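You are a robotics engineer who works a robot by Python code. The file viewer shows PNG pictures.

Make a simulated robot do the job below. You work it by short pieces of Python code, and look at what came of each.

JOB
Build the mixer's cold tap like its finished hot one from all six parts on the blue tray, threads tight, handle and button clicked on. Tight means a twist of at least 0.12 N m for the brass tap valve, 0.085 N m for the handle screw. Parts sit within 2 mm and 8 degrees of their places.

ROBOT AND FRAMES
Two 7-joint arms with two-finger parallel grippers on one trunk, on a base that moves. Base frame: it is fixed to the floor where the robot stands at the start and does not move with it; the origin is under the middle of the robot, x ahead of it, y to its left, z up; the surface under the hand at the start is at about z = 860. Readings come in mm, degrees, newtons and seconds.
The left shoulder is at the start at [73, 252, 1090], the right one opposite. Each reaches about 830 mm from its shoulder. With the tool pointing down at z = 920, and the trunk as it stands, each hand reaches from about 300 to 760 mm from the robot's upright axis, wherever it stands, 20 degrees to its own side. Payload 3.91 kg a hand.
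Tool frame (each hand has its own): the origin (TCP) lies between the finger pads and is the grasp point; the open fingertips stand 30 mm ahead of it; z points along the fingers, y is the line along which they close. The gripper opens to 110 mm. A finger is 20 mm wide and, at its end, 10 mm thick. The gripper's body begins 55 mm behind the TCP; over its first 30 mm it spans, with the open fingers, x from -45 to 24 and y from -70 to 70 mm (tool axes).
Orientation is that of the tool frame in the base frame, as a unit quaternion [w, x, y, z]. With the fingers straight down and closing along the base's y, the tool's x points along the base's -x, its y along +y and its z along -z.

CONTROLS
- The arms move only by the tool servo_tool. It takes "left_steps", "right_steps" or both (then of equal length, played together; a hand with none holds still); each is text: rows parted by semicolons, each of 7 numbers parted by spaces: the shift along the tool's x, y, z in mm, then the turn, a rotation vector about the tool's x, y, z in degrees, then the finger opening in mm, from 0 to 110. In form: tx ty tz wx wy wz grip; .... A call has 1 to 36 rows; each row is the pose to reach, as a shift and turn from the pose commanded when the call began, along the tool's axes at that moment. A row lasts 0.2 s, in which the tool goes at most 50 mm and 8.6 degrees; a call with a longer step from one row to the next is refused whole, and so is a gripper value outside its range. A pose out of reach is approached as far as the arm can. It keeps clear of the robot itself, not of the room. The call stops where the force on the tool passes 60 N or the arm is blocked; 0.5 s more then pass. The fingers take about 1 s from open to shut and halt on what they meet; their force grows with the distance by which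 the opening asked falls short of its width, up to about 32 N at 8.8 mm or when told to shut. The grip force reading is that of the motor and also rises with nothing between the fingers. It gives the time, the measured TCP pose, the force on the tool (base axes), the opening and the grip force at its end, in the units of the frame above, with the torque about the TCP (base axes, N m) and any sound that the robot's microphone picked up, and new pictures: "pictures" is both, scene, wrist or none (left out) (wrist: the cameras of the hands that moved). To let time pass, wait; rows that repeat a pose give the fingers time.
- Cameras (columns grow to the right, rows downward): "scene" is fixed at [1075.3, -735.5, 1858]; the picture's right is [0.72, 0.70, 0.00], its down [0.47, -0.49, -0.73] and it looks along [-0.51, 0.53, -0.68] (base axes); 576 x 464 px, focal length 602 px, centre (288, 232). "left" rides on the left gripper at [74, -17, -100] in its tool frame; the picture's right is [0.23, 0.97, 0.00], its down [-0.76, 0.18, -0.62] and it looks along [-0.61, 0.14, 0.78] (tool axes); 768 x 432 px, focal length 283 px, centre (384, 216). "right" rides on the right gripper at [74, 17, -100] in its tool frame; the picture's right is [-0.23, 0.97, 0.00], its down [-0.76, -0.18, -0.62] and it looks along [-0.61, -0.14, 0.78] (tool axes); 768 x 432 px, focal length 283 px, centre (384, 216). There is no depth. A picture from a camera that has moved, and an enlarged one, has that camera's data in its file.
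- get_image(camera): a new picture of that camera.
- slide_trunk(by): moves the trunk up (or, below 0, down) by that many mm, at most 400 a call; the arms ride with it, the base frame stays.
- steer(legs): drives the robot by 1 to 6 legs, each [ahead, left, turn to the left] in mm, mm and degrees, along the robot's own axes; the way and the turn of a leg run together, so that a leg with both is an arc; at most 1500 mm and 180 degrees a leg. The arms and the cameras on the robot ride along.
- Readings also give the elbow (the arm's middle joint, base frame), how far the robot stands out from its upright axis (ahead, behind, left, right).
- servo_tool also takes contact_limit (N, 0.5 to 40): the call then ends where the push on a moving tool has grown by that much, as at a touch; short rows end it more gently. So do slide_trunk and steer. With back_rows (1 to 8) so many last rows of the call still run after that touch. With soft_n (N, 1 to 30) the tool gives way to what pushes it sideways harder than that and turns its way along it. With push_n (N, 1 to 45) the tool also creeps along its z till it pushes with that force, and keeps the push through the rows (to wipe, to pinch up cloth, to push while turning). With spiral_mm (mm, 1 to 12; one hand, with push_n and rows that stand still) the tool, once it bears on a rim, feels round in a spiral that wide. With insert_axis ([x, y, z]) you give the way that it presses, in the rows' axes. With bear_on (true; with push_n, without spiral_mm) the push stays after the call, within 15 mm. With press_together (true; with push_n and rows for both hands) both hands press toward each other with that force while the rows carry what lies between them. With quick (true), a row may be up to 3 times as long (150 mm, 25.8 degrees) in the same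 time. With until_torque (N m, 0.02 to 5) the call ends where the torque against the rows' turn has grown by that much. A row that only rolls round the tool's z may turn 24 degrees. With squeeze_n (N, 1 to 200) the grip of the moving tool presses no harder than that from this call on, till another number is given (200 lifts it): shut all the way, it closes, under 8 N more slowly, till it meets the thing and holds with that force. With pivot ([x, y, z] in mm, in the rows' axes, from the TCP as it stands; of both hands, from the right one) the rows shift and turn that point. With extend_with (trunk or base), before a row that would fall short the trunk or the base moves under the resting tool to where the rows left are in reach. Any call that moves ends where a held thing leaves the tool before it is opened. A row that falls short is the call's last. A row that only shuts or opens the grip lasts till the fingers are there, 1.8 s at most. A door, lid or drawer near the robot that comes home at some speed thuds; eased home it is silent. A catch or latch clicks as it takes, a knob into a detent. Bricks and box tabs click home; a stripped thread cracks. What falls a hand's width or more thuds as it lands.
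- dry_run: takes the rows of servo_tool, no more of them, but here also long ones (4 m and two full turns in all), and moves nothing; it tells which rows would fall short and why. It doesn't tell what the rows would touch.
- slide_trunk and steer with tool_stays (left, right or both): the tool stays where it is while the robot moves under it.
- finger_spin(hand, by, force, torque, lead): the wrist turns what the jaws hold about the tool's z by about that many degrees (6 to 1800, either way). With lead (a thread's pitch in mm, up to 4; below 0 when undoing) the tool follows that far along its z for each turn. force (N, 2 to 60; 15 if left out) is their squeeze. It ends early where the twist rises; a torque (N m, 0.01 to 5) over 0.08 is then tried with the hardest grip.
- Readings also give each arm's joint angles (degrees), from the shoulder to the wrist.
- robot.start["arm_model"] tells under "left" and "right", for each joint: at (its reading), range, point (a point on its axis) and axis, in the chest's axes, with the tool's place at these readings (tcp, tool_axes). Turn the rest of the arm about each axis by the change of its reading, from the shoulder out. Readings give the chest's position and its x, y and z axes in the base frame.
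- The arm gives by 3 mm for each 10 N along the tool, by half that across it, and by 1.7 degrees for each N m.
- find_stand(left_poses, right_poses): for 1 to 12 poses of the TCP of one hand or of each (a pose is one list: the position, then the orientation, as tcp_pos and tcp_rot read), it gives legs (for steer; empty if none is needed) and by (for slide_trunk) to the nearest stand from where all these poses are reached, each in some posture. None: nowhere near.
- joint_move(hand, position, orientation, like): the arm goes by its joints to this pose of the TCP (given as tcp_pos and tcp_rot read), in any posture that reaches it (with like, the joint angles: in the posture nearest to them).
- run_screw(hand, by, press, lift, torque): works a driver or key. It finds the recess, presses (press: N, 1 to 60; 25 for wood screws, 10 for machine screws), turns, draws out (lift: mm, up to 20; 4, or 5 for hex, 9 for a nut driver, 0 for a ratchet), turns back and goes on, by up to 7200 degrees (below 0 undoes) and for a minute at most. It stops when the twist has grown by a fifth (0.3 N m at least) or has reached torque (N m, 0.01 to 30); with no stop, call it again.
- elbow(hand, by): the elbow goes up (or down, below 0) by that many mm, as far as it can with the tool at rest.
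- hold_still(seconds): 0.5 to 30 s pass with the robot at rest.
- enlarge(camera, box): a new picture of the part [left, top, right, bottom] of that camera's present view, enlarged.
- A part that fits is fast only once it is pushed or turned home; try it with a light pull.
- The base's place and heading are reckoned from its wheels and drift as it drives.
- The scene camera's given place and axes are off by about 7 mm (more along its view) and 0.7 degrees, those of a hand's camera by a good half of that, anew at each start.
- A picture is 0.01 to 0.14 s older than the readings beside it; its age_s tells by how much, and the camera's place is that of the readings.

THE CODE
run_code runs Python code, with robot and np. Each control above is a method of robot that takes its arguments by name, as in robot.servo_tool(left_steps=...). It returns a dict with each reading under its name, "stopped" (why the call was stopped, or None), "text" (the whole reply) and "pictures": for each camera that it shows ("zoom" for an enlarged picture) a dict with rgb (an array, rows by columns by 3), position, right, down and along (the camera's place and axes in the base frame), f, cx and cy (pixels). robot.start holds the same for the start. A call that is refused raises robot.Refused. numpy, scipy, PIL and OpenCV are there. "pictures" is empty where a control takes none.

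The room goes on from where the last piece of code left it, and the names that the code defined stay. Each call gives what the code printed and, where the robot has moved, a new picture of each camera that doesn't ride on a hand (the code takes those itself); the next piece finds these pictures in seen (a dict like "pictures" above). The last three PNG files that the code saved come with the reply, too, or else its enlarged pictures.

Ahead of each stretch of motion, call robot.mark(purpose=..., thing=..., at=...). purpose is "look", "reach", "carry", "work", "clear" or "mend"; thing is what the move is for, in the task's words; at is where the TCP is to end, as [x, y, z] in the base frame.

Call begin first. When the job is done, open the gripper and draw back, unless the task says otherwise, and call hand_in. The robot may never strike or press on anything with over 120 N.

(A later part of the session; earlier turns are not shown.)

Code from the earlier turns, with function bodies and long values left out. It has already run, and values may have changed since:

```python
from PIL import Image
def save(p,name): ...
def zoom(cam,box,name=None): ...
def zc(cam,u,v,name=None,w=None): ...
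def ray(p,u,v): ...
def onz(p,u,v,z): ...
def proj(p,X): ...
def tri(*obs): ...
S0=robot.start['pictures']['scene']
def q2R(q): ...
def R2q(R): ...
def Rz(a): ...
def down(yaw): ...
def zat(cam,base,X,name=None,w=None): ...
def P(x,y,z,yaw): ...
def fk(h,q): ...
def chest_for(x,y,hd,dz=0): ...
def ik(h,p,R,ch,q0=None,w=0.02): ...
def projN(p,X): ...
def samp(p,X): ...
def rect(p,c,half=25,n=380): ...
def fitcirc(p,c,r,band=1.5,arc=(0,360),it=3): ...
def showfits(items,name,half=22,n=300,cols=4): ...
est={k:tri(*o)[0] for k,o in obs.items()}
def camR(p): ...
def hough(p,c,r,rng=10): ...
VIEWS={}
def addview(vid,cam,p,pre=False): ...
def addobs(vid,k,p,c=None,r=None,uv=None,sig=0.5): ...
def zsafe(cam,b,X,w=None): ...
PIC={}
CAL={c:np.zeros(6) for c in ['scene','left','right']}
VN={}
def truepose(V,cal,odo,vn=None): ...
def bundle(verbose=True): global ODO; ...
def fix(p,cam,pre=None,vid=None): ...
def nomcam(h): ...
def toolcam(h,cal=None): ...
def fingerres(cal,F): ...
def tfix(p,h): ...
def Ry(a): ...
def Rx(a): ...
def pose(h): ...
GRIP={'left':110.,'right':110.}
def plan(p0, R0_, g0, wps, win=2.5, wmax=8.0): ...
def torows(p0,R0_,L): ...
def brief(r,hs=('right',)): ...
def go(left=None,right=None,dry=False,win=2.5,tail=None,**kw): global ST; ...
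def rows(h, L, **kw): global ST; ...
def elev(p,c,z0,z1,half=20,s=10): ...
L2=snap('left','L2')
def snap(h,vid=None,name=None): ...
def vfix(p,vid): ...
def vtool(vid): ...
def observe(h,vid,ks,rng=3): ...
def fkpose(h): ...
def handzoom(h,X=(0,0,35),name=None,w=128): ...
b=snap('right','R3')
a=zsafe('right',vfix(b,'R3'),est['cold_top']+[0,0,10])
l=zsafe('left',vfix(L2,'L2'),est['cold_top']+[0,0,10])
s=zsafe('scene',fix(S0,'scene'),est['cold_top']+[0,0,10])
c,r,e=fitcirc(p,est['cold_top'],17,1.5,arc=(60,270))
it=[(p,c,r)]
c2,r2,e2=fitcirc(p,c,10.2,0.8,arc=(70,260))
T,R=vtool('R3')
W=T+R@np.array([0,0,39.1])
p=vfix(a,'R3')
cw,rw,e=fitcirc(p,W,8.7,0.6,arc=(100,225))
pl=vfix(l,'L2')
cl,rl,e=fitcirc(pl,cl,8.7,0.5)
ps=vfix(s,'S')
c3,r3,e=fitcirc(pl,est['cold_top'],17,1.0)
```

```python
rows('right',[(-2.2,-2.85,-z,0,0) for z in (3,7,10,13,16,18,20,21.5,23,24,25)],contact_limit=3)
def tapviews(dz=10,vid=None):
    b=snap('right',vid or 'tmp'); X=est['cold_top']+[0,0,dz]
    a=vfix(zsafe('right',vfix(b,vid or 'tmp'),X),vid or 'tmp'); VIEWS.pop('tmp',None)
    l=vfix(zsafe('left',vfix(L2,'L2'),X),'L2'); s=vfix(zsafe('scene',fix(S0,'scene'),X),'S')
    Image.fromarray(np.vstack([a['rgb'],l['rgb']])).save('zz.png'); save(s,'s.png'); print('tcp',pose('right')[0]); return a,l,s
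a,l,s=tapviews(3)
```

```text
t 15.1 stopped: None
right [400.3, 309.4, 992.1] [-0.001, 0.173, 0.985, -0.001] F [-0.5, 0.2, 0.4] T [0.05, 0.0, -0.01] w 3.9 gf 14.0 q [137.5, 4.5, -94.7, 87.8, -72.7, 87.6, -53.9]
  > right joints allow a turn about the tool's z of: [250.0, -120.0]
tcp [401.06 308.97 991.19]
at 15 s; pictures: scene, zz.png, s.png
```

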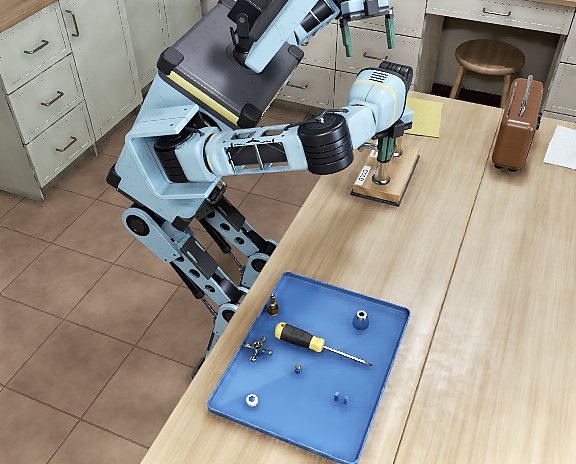

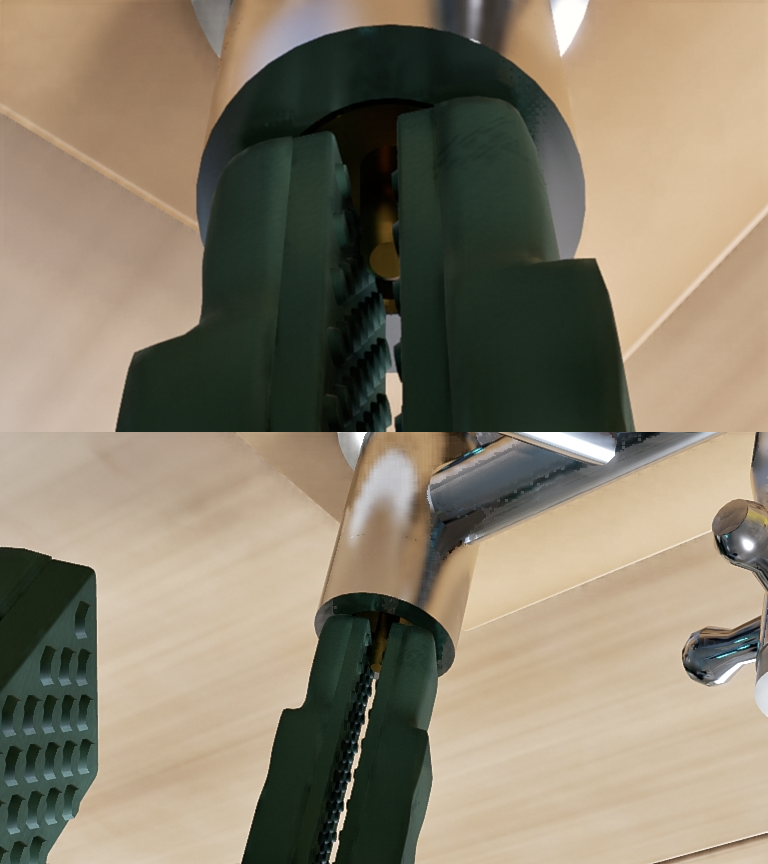

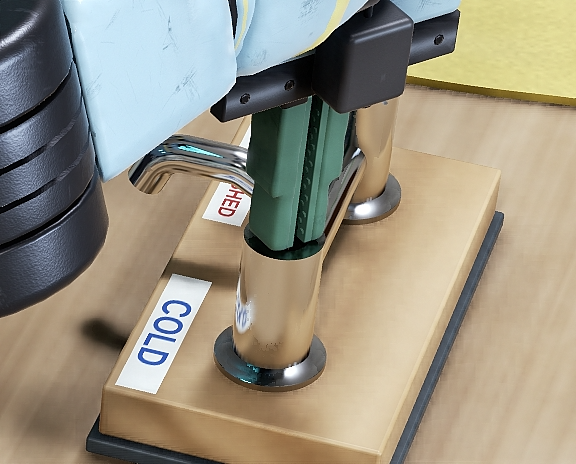

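```python
def relpose(a,k='cold_top',r0=17.0,arc=(60,270),band=1.5):
    c,r,e=fitcirc(a,est[k],r0,band,arc=arc); o=a['position']; c2=o+(c-o)*r0/r
    return est[k]-c2,e
print(relpose(a), pose('right')[0]+relpose(a)[0], fkpose('right'))
tip=tri((a,386,260),(l,377,665-432))
print(tip)
Image.fromarray(np.hstack([elev(p,est['cold_top'],935,985) for p in (a,l,s)])).save('elev.png')
```

```text
(array([-0.49, -0.14, -1.2 ]), np.float64(0.018237898379394935)) [400.57 308.83 989.99] [398.8  309.03 989.83]
(array([401.95, 307.43, 964.61]), array([0.21, 0.21]))
at 15 s; pictures: elev.png
```

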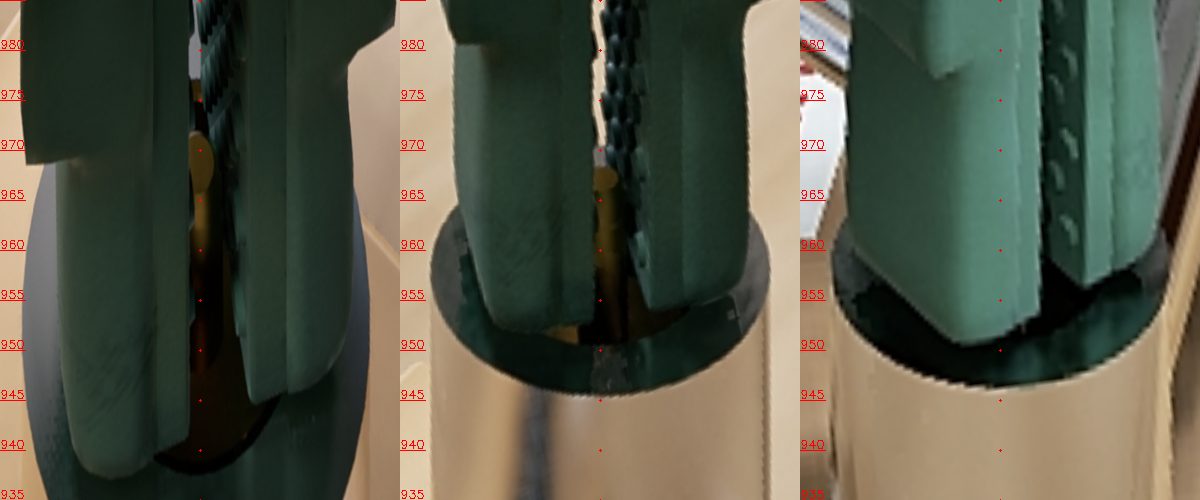

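```python
robot.mark(purpose='clear',thing='tap washer',at=[400.5,309,990])
rows('right',[(0,0,0,0,14)])
a,l,s=tapviews(3)
Image.fromarray(np.hstack([elev(p,est['cold_top'],935,985) for p in (a,l,s)])).save('elev.png')
```

```text
t 15.7 stopped: None
right [400.2, 309.4, 992.0] [-0.001, 0.176, 0.984, -0.001] F [-0.2, -0.5, 0.6] T [0.03, -0.01, -0.02] w 13.8 gf 0.0 q [137.5, 4.5, -94.7, 87.8, -72.7, 87.6, -53.5]
  > left_mean force: [-0.17, -0.48, 0.16]
  > right_mean force: [-0.12, 0.18, 0.12]
  > right joints allow a turn about the tool's z of: [250.0, -120.0]
tcp [400.15 308.93 991.2 ]
at 16 s; pictures: scene, zz.png, s.png, elev.png
```

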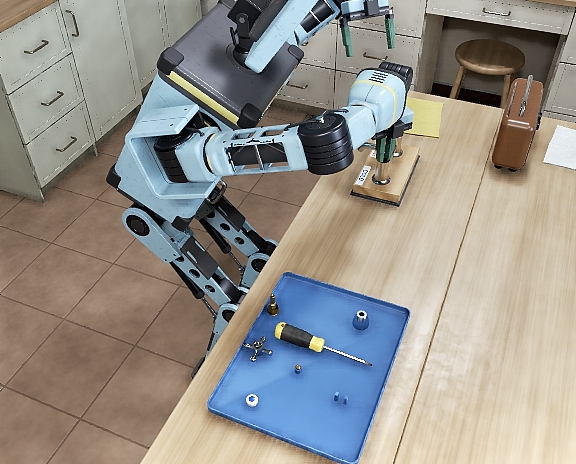

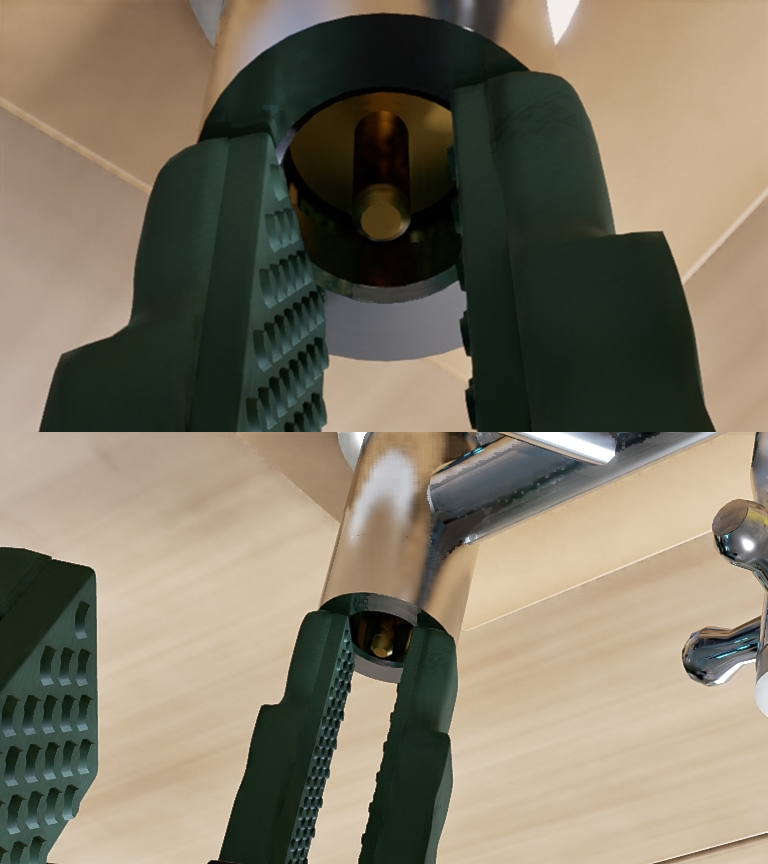

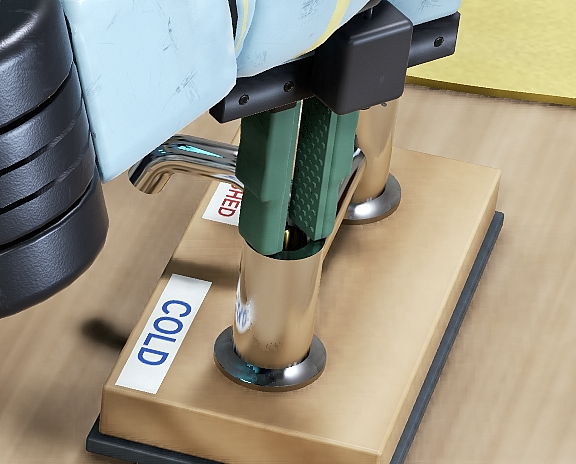

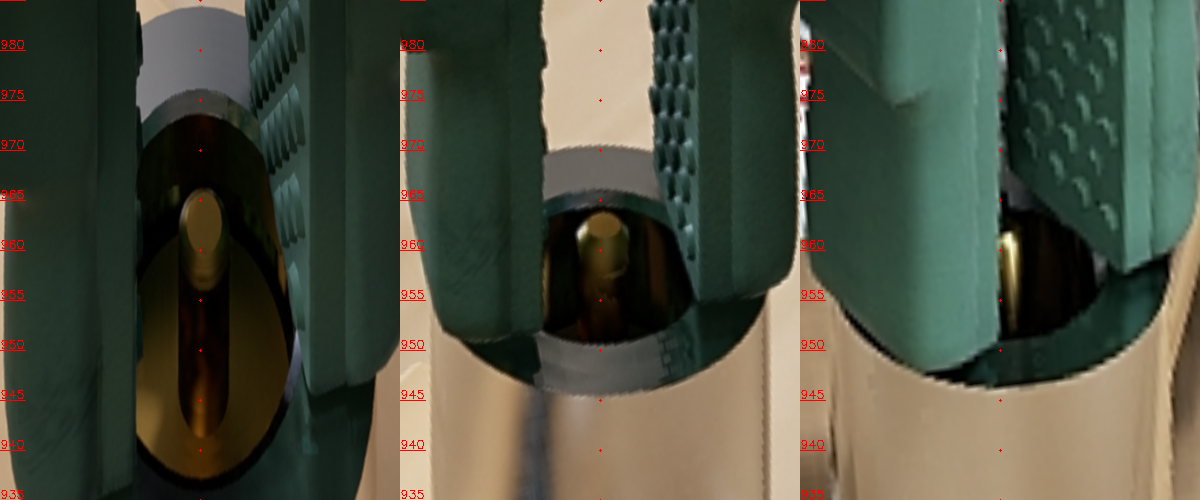

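```python
robot.mark(purpose='reach',thing='brass tap valve',at=[486.5,-179,906])
go(right=[([400.3,309,1020],down(-20),18,22),([410,255,1035],down(-17),24,40),([485.5,-176,1000],down(4),36,47),([485.5,-177,932],down(4),36,22)])
b=snap('right','R4','r.png'); a=vfix(zsafe('right',vfix(b,'R4'),est['valve_top']-[0,0,25]),'R4'); save(a,'a.png'); print(pose('right')[0])
Image.fromarray(np.hstack([rect(a,[486.5,-179.2,z],20,400) for z in (873,884,917.7)])).save('fits.png')
```

```text
t 19.6 stopped: None
right [485.5, -177.1, 932.2] [0.0, -0.037, 0.999, -0.001] F [-0.4, 0.2, 0.5] T [-0.01, -0.02, -0.04] w 36.0 gf 0.0 q [132.5, 93.8, -95.2, 130.5, -86.1, 95.6, -123.5]
  > right joints allow a turn about the tool's z of: [290.0, -40.0]
[ 486.11 -177.53  931.34]
at 20 s; pictures: scene, r.png, a.png, fits.png
```

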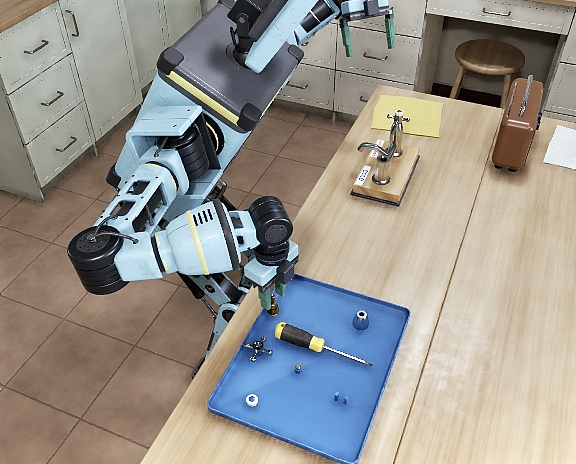

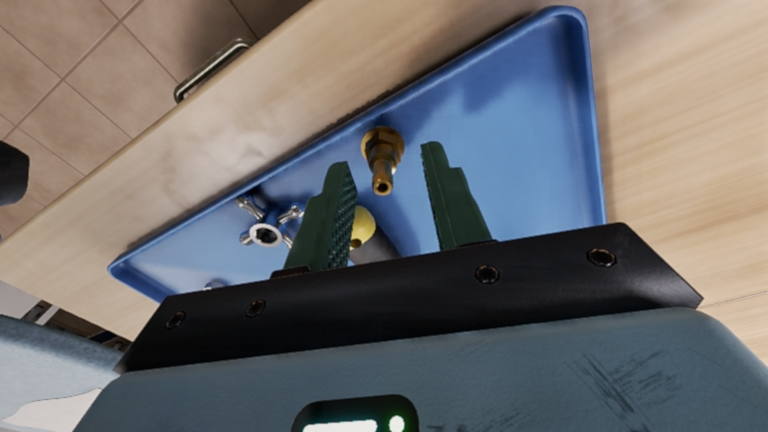

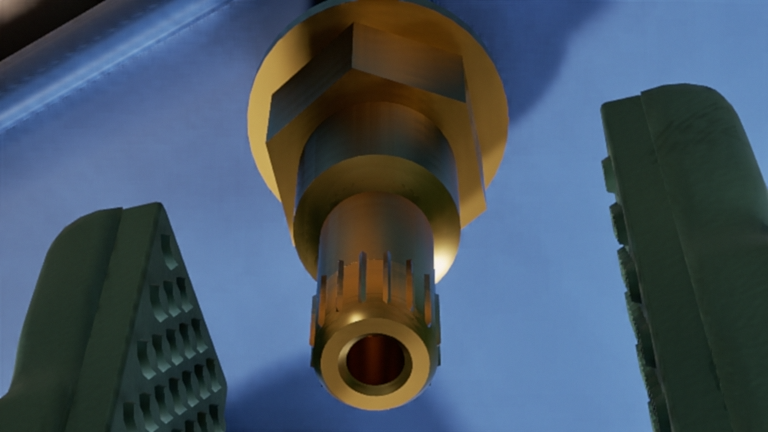

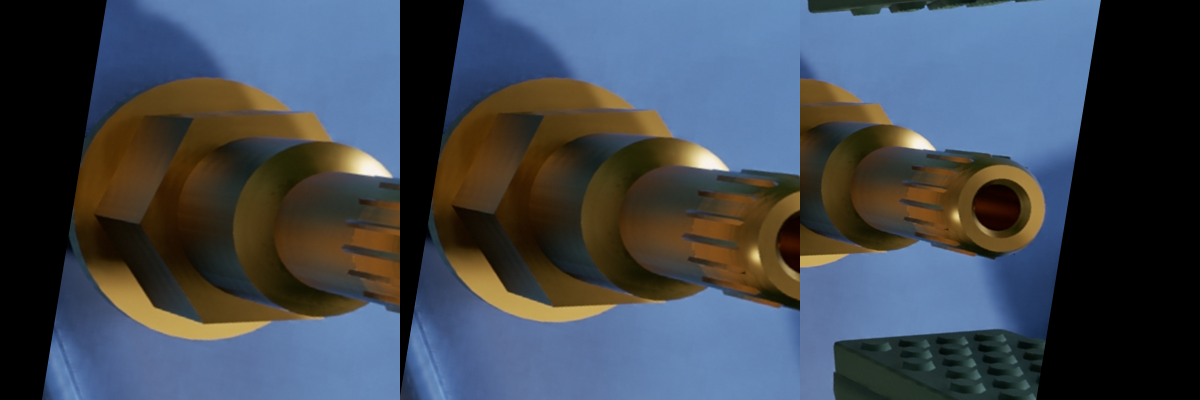

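```python
c,r,e=fitcirc(a,[486.7,-180,917.7],4.3,0.4); print(c,r,e); addobs('R4','valve_top',a,c,None,sig=0.7)
cf,rf,e=fitcirc(a,[486.7,-180,873],13,0.6,arc=(60,290)); print('flange',cf,rf,e)
it=observe('right','R4',['handle_top']); bundle(False)
T=vtool('R4')[0]; print(T,est['valve_top'],est['handle_top'])
d=np.r_[est['valve_top'][:2],905.5]-T; print(d)
go(right=[(pose('right')[0]+d,down(2.6),30,12)],win=1.5,tail=[0,0],squeeze_n=25)
b=snap('right','R5'); a=vfix(zsafe('right',vfix(b,'R5'),est['valve_top']-[0,0,22],w=170),'R5'); save(a,'a.png'); print(pose('right')[0])
c,r=hough(a,est['valve_top'],4.3,3); c,r,e=fitcirc(a,c,r,0.4); print(c,r,e); T,R=vtool('R5'); print(R.T@(c-T))
```

```text
[ 486.67 -180.04  917.7 ] 4.357808081770206 0.022922015168505006
flange [ 486.93 -180.08  873.  ] 13.101955937517685 0.02223864435756351
R4 handle_top [ 534.55 -271.92  883.98] [ 0.66 -1.11  0.  ] 11.12 0.025
[ 486.05 -177.11  931.06] [ 486.32 -179.54  917.93] [ 533.91 -271.01  884.27]
[  0.27  -2.43 -25.56]
t 21.6 stopped: None
right [485.8, -179.2, 906.1] [0.0, -0.021, 1.0, 0.001] F [-0.3, 0.1, 0.4] T [0.0, 0.01, 0.03] w 18.8 gf 22.9 q [129.3, 94.5, -97.3, 130.6, -89.5, 91.5, -122.2]
  > left_mean force: [0.41, -0.1, -0.08]
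  > right_mean force: [0.05, 0.21, 0.05]
  > right joints allow a turn about the tool's z of: [290.0, -50.0]
[ 486.15 -179.1   906.03]
[ 486.53 -179.26  917.93] 4.345229670456706 0.023173512822116216
[ -0.38  -0.15 -11.9 ]
at 22 s; pictures: scene, a.png
```

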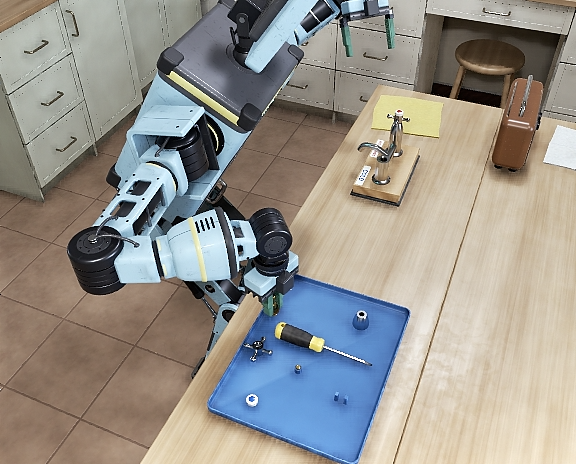

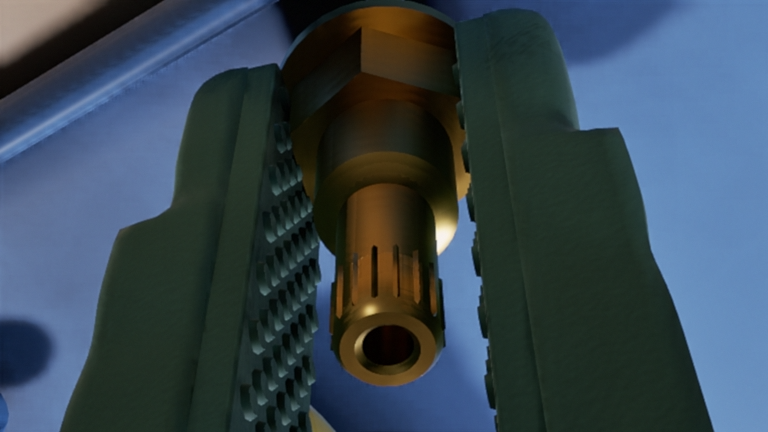

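```python
VIEWS.pop('R5')
robot.mark(purpose='carry',thing='brass tap valve',at=[400.2,309,1000])
go(right=[([486.2,-179.1,945],down(2.6),0,22),([482,-130,1020],down(2.6),0,42),([400,308,1045],down(10),0,47),([400,308,1013],down(10),0,15)])
a,l,s=tapviews(22,'R6')
c,r,e=fitcirc(a,est['cold_top'],17,2.0,arc=(100,270)); print('cold in R6',c,r,e,relpose(a,arc=(100,270)))
Image.fromarray(np.hstack([elev(p,est['cold_top'],945,1030) for p in (a,l,s)])).save('elev.png')
```

```text
t 25.7 stopped: None
right [399.8, 305.7, 1013.2] [0.0, -0.085, 0.996, -0.003] F [-0.3, -0.5, -0.7] T [0.02, 0.02, -0.01] w 18.8 gf 23.2 q [138.1, 4.7, -91.7, 87.1, -72.4, 91.0, -83.6]
  > right joints allow a turn about the tool's z of: [280.0, -90.0]
tcp [ 399.99  305.37 1012.86]
cold in R6 [405.88 308.11 958.29] 18.645355749405166 0.15667589871076792 (array([ 0.59,  0.5 , -9.62]), np.float64(0.1226865565227726))
at 26 s; pictures: scene, zz.png, s.png, elev.png
```

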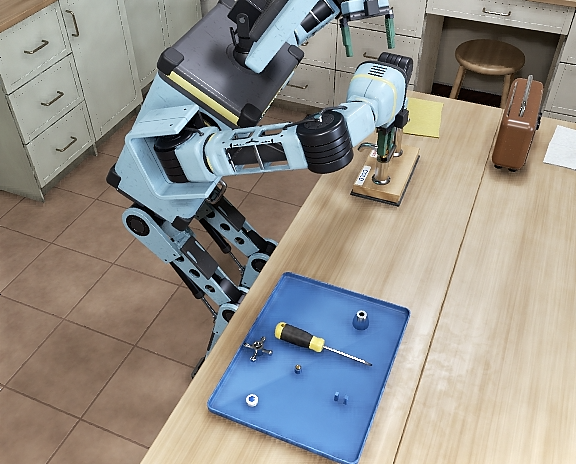

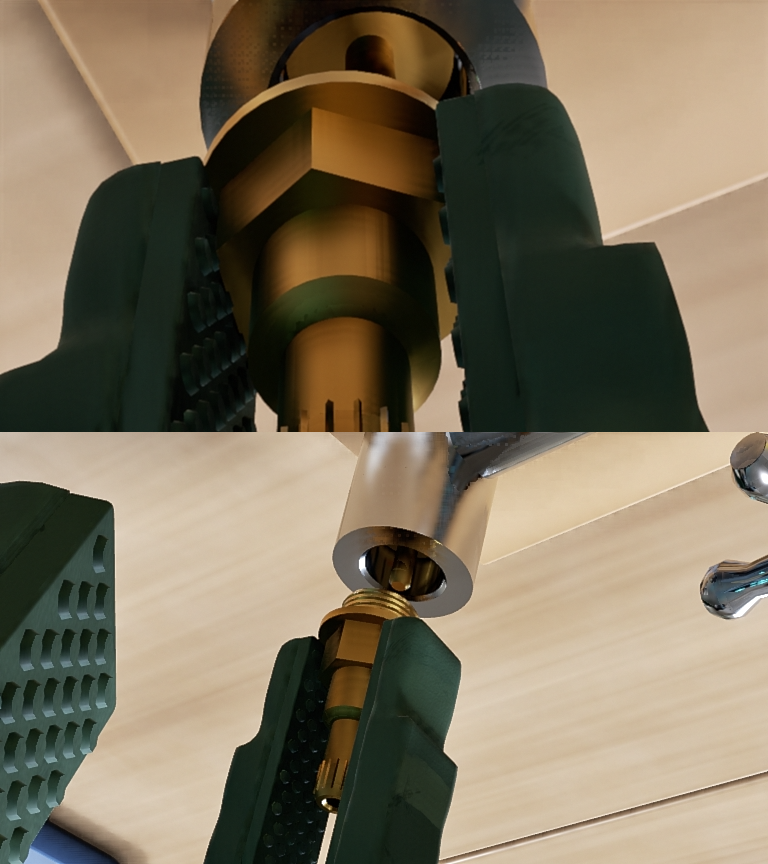

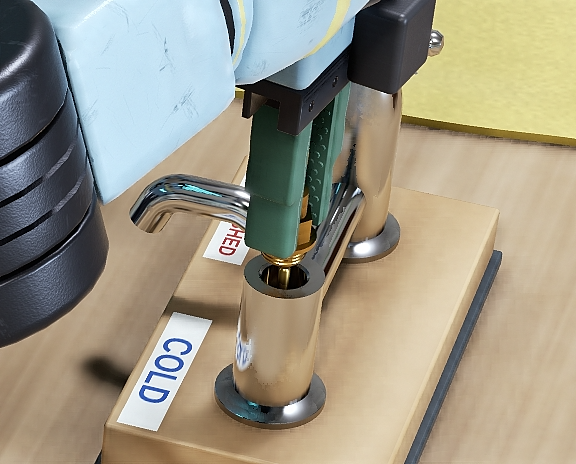

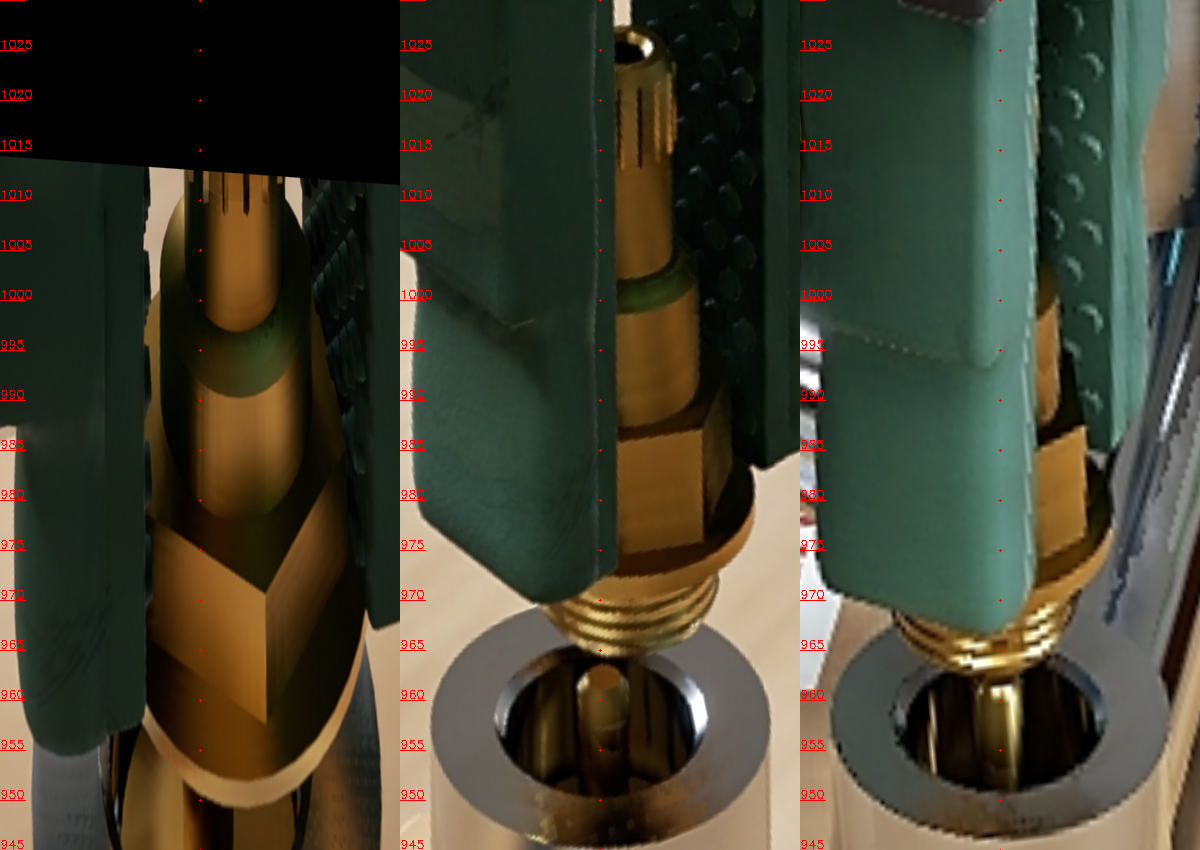

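```python
VIEWS.pop('R6')
Image.fromarray(np.hstack([elev(p,est['cold_top']+[0,-3.4,0],958,980,half=15,s=22) for p in (l,s)])).save('thread.png')
T=pose('right')[0]
go(right=[(T+[-0.3,3.4,-2.5],down(10),0,4),(T+[-0.3,3.4,-8],down(10),0,3),(T+[-0.3,3.4,-19],down(10),0,1.2)],win=0.5,contact_limit=4)
a,l,s=tapviews(12)
Image.fromarray(np.hstack([elev(p,est['cold_top'],940,1025) for p in (a,l,s)])).save('elev.png')
Image.open('thread.png').save('thread2.png')
```

```text
t 28.0 stopped: stopped in row 9 (right hand): the force on the tool changed by as much as was asked; the commanded pose now lies on the row's line, as far along as the tool got
right [400.7, 310.0, 999.4] [0.001, -0.09, 0.996, 0.001] F [0.1, -4.0, -1.5] T [-0.04, -0.03, 0.0] w 18.8 gf 23.2 q [137.6, 4.5, -93.4, 87.4, -72.9, 88.8, -84.1]
  > right joints allow a turn about the tool's z of: [280.0, -90.0]
  > stopped in row 9 (right hand): the force on the tool changed by as much as was asked; the commanded pose now lies on the row's line, as far along as the tool got
tcp [401.02 309.7  999.2 ]
at 28 s; pictures: scene, s.png, elev.png, thread2.png
```

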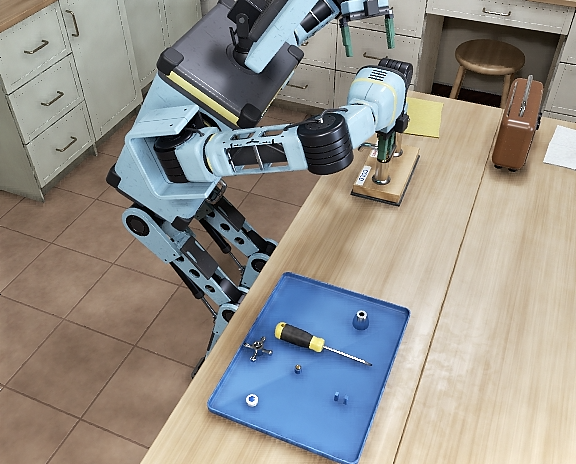

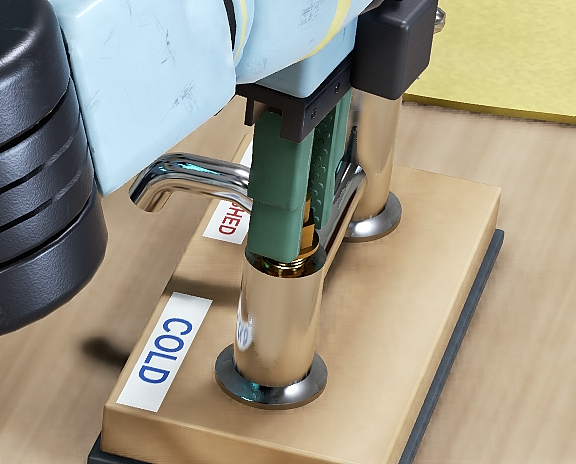

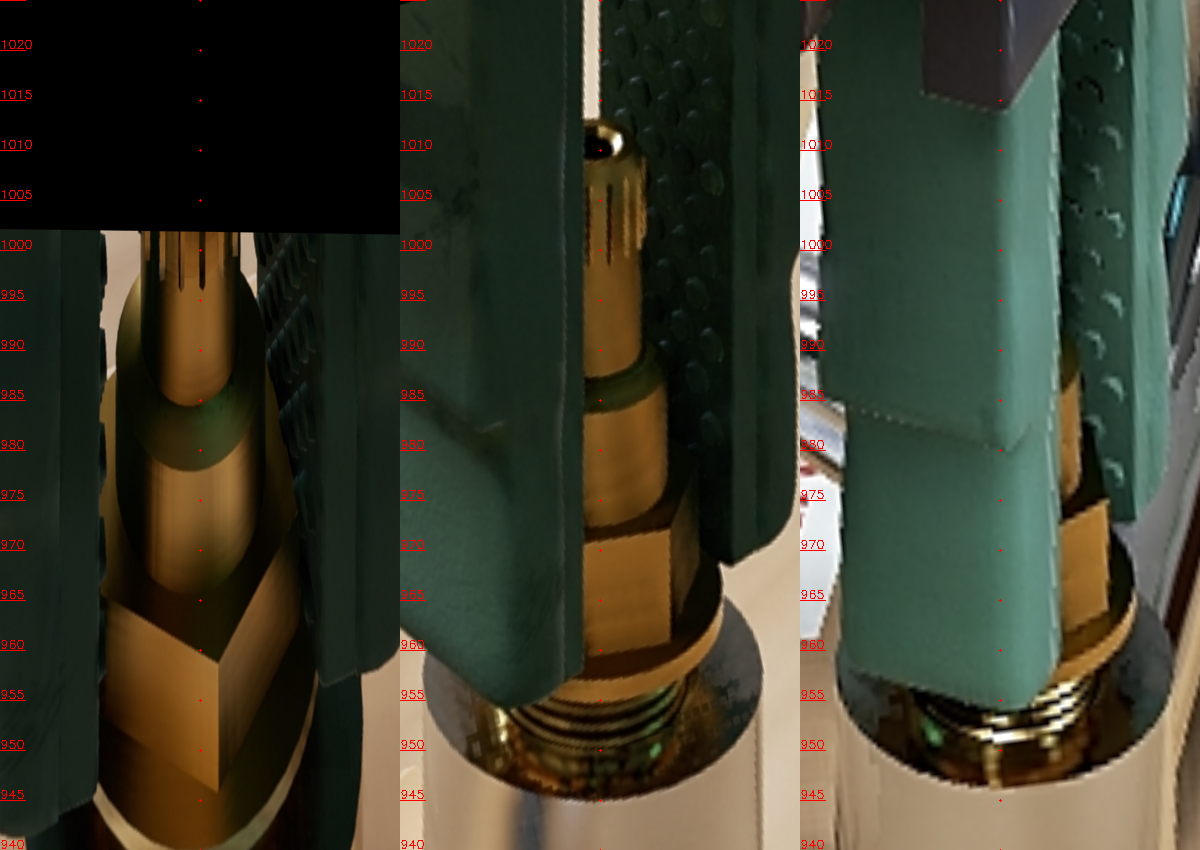

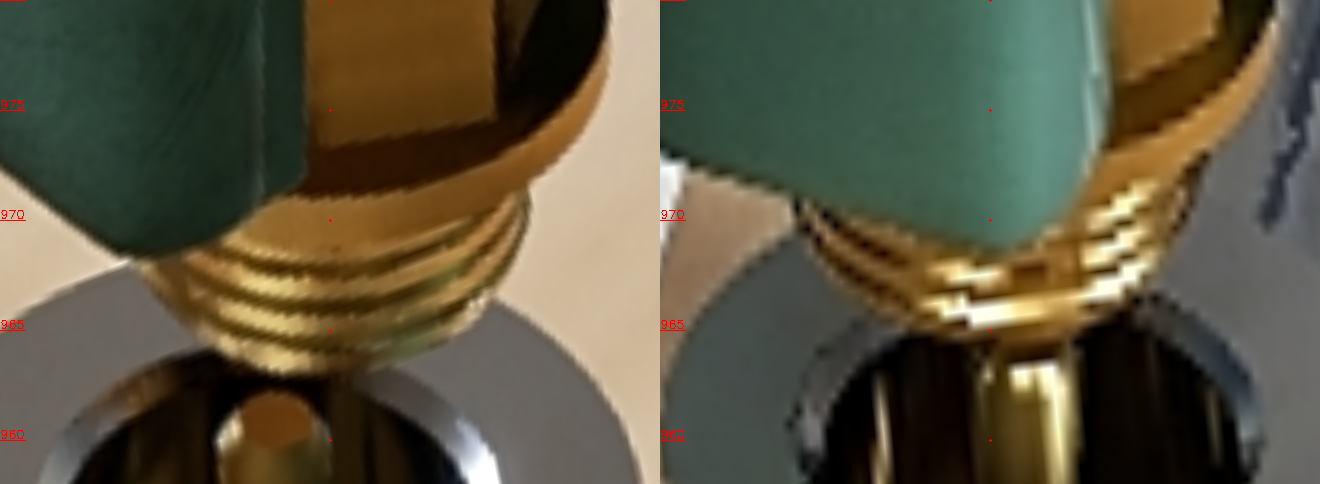

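```python
robot.mark(purpose='work',thing='brass tap valve',at=[400.2,309,994])
rows('right',[(-0.1,-0.8,-0.5,0,0)]+[(-0.1,-0.8,-0.5-1.8*t/360,t,0) for t in (10,25,45,60)],until_torque=0.12)
a,l,s=tapviews(12)
Image.fromarray(np.hstack([elev(p,est['cold_top'],940,1025) for p in (a,l,s)])).save('elev.png')
```

```text
t 29.3 stopped: None
right [400.7, 309.9, 999.1] [0.0, 0.421, 0.907, 0.0] F [-1.0, -3.7, -1.3] T [-0.02, 0.03, 0.0] w 18.8 gf 22.8 q [141.7, 4.0, -98.2, 87.3, -68.5, 84.8, -25.6]
  > right joints allow a turn about the tool's z of: [220.0, -150.0]
tcp [401.   309.71 998.86]
at 29 s; pictures: scene, zz.png, s.png, elev.png
```

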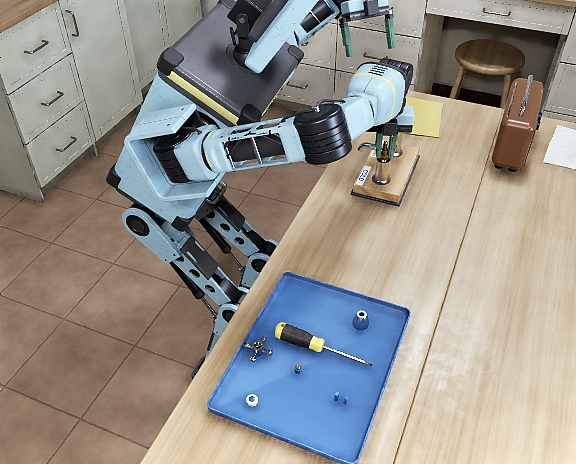

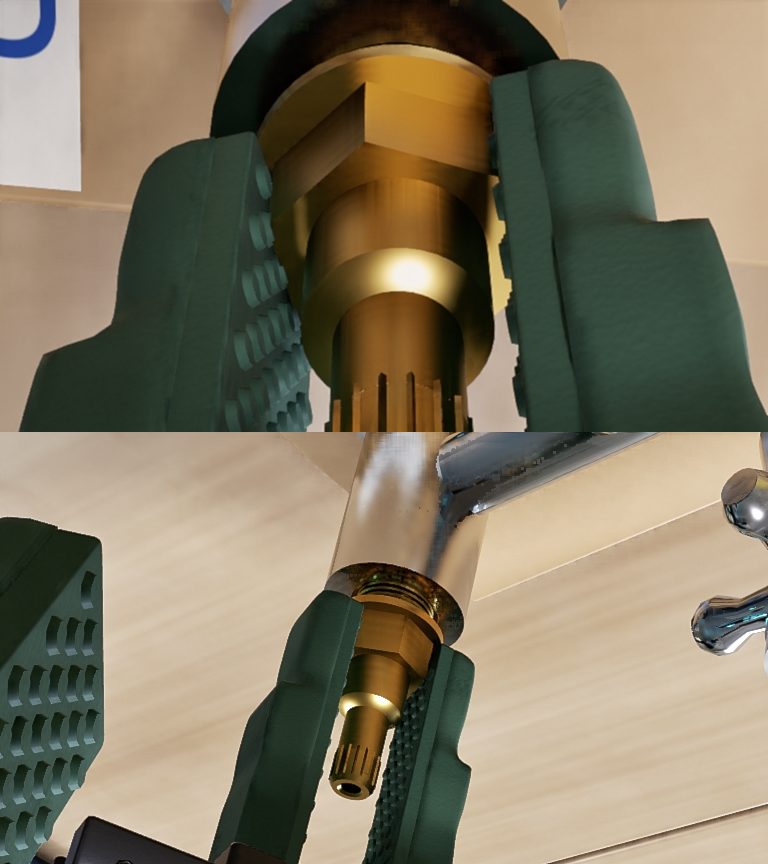

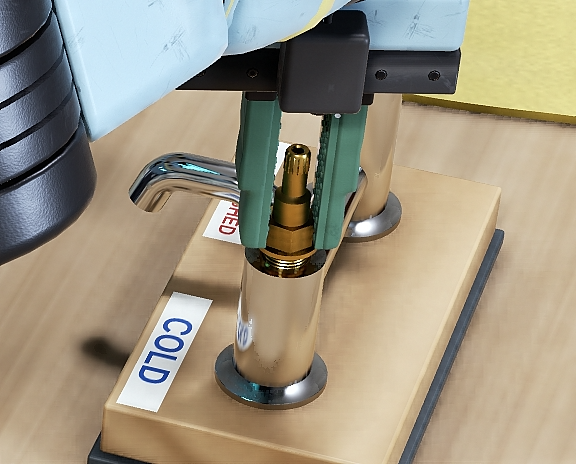

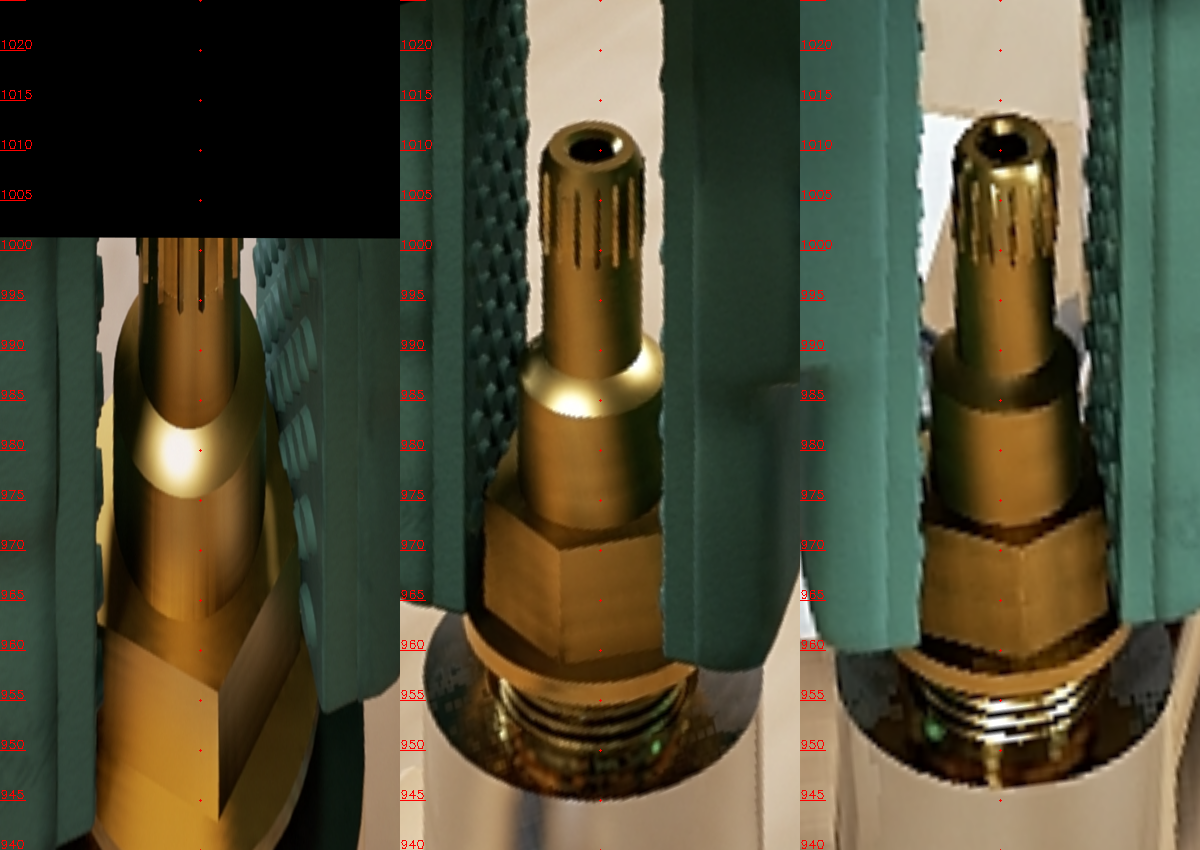

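```python
rows('right',[(-0.15,-0.55,-1.8*t/360,t,0) for t in (15,37,60,83,105,120)],until_torque=0.12)
a,l,s=tapviews(25)
Image.fromarray(np.hstack([elev(p,est['cold_top'],940,1025) for p in (a,l,s)])).save('elev.png')
```

```text
t 30.9 stopped: None
right [400.2, 309.3, 998.2] [-0.001, 0.996, 0.092, 0.001] F [-0.8, -2.6, -0.1] T [0.0, -0.02, 0.01] w 18.8 gf 22.8 q [154.1, 0.5, -113.6, 87.5, -53.5, 72.2, 87.4]
  > right joints allow a turn about the tool's z of: [100.0, -270.0]
tcp [400.95 309.29 997.56]
at 31 s; pictures: scene, zz.png, s.png, elev.png
```

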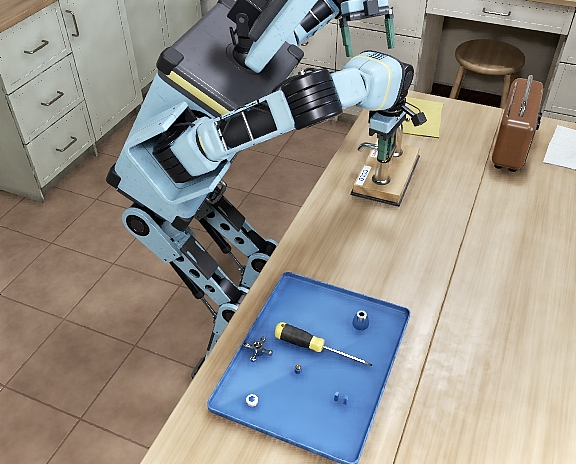

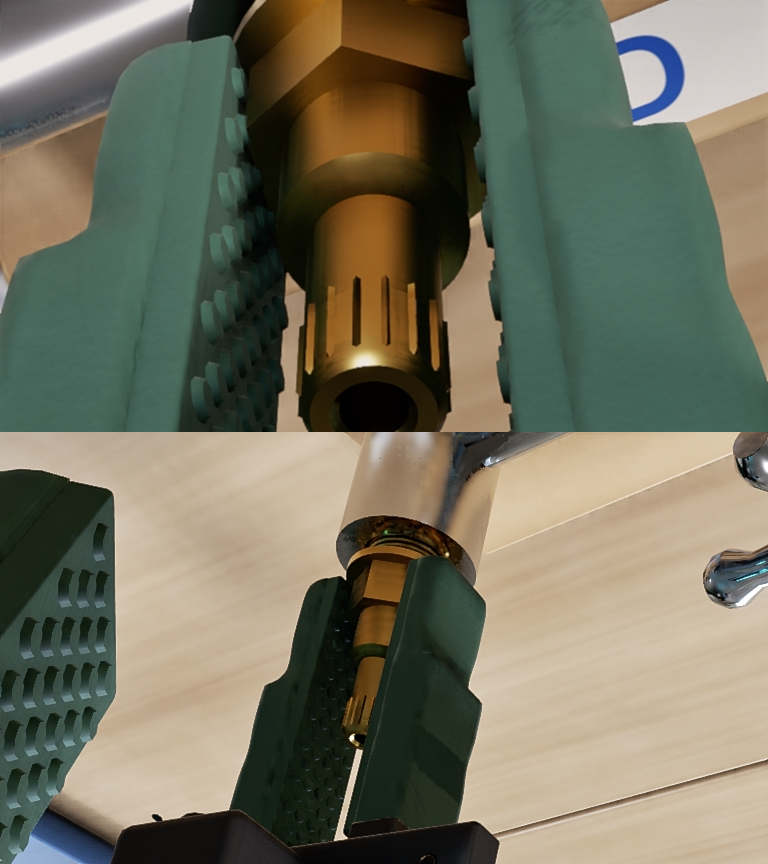

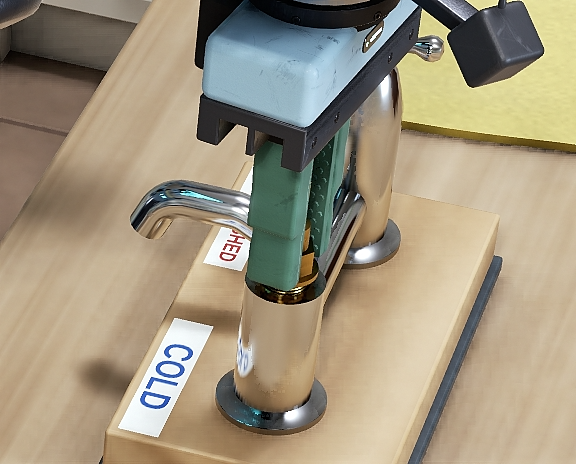

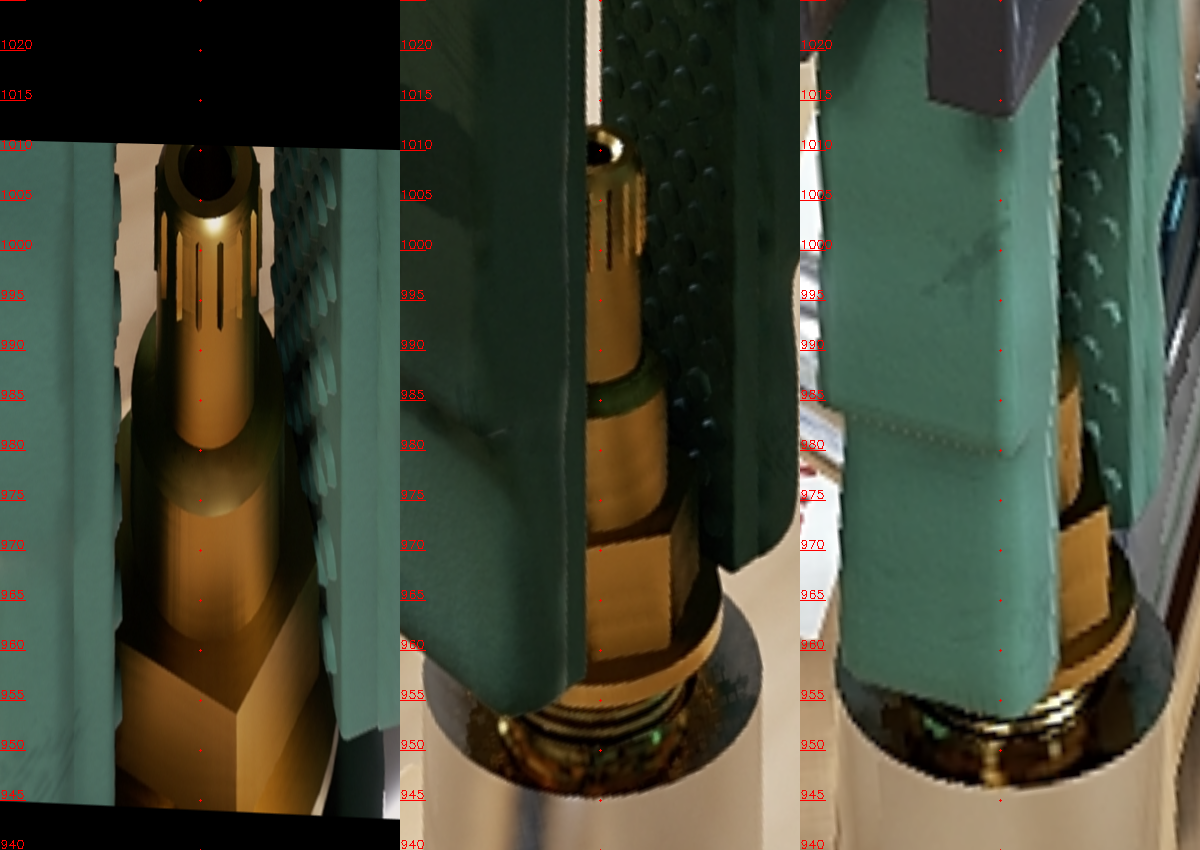

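```python
ST=robot.finger_spin(hand='right',by=480,force=20,torque=0.2,lead=1.6); brief(ST); GRIP['right']=ST['right_width']
a,l,s=tapviews(25)
Image.fromarray(np.hstack([elev(p,est['cold_top'],940,1025) for p in (a,l,s)])).save('elev.png')
```

```text
t 52.9 stopped: None
right [399.1, 310.4, 997.1] [-0.002, 0.817, 0.577, 0.001] F [0.2, -0.2, 0.2] T [-0.01, 0.0, 0.0] w 29.6 gf 0.2 q [134.7, 4.8, -90.4, 87.8, -75.9, 91.0, 36.7]
  > left_mean force: [0.18, 0.14, -0.07]
  > right_mean force: [0.21, -0.07, 0.24]
  > fingers rolled: 480.0
  > strokes: 4
tcp [400.13 309.76 996.25]
at 53 s; pictures: scene, zz.png, s.png, elev.png
```

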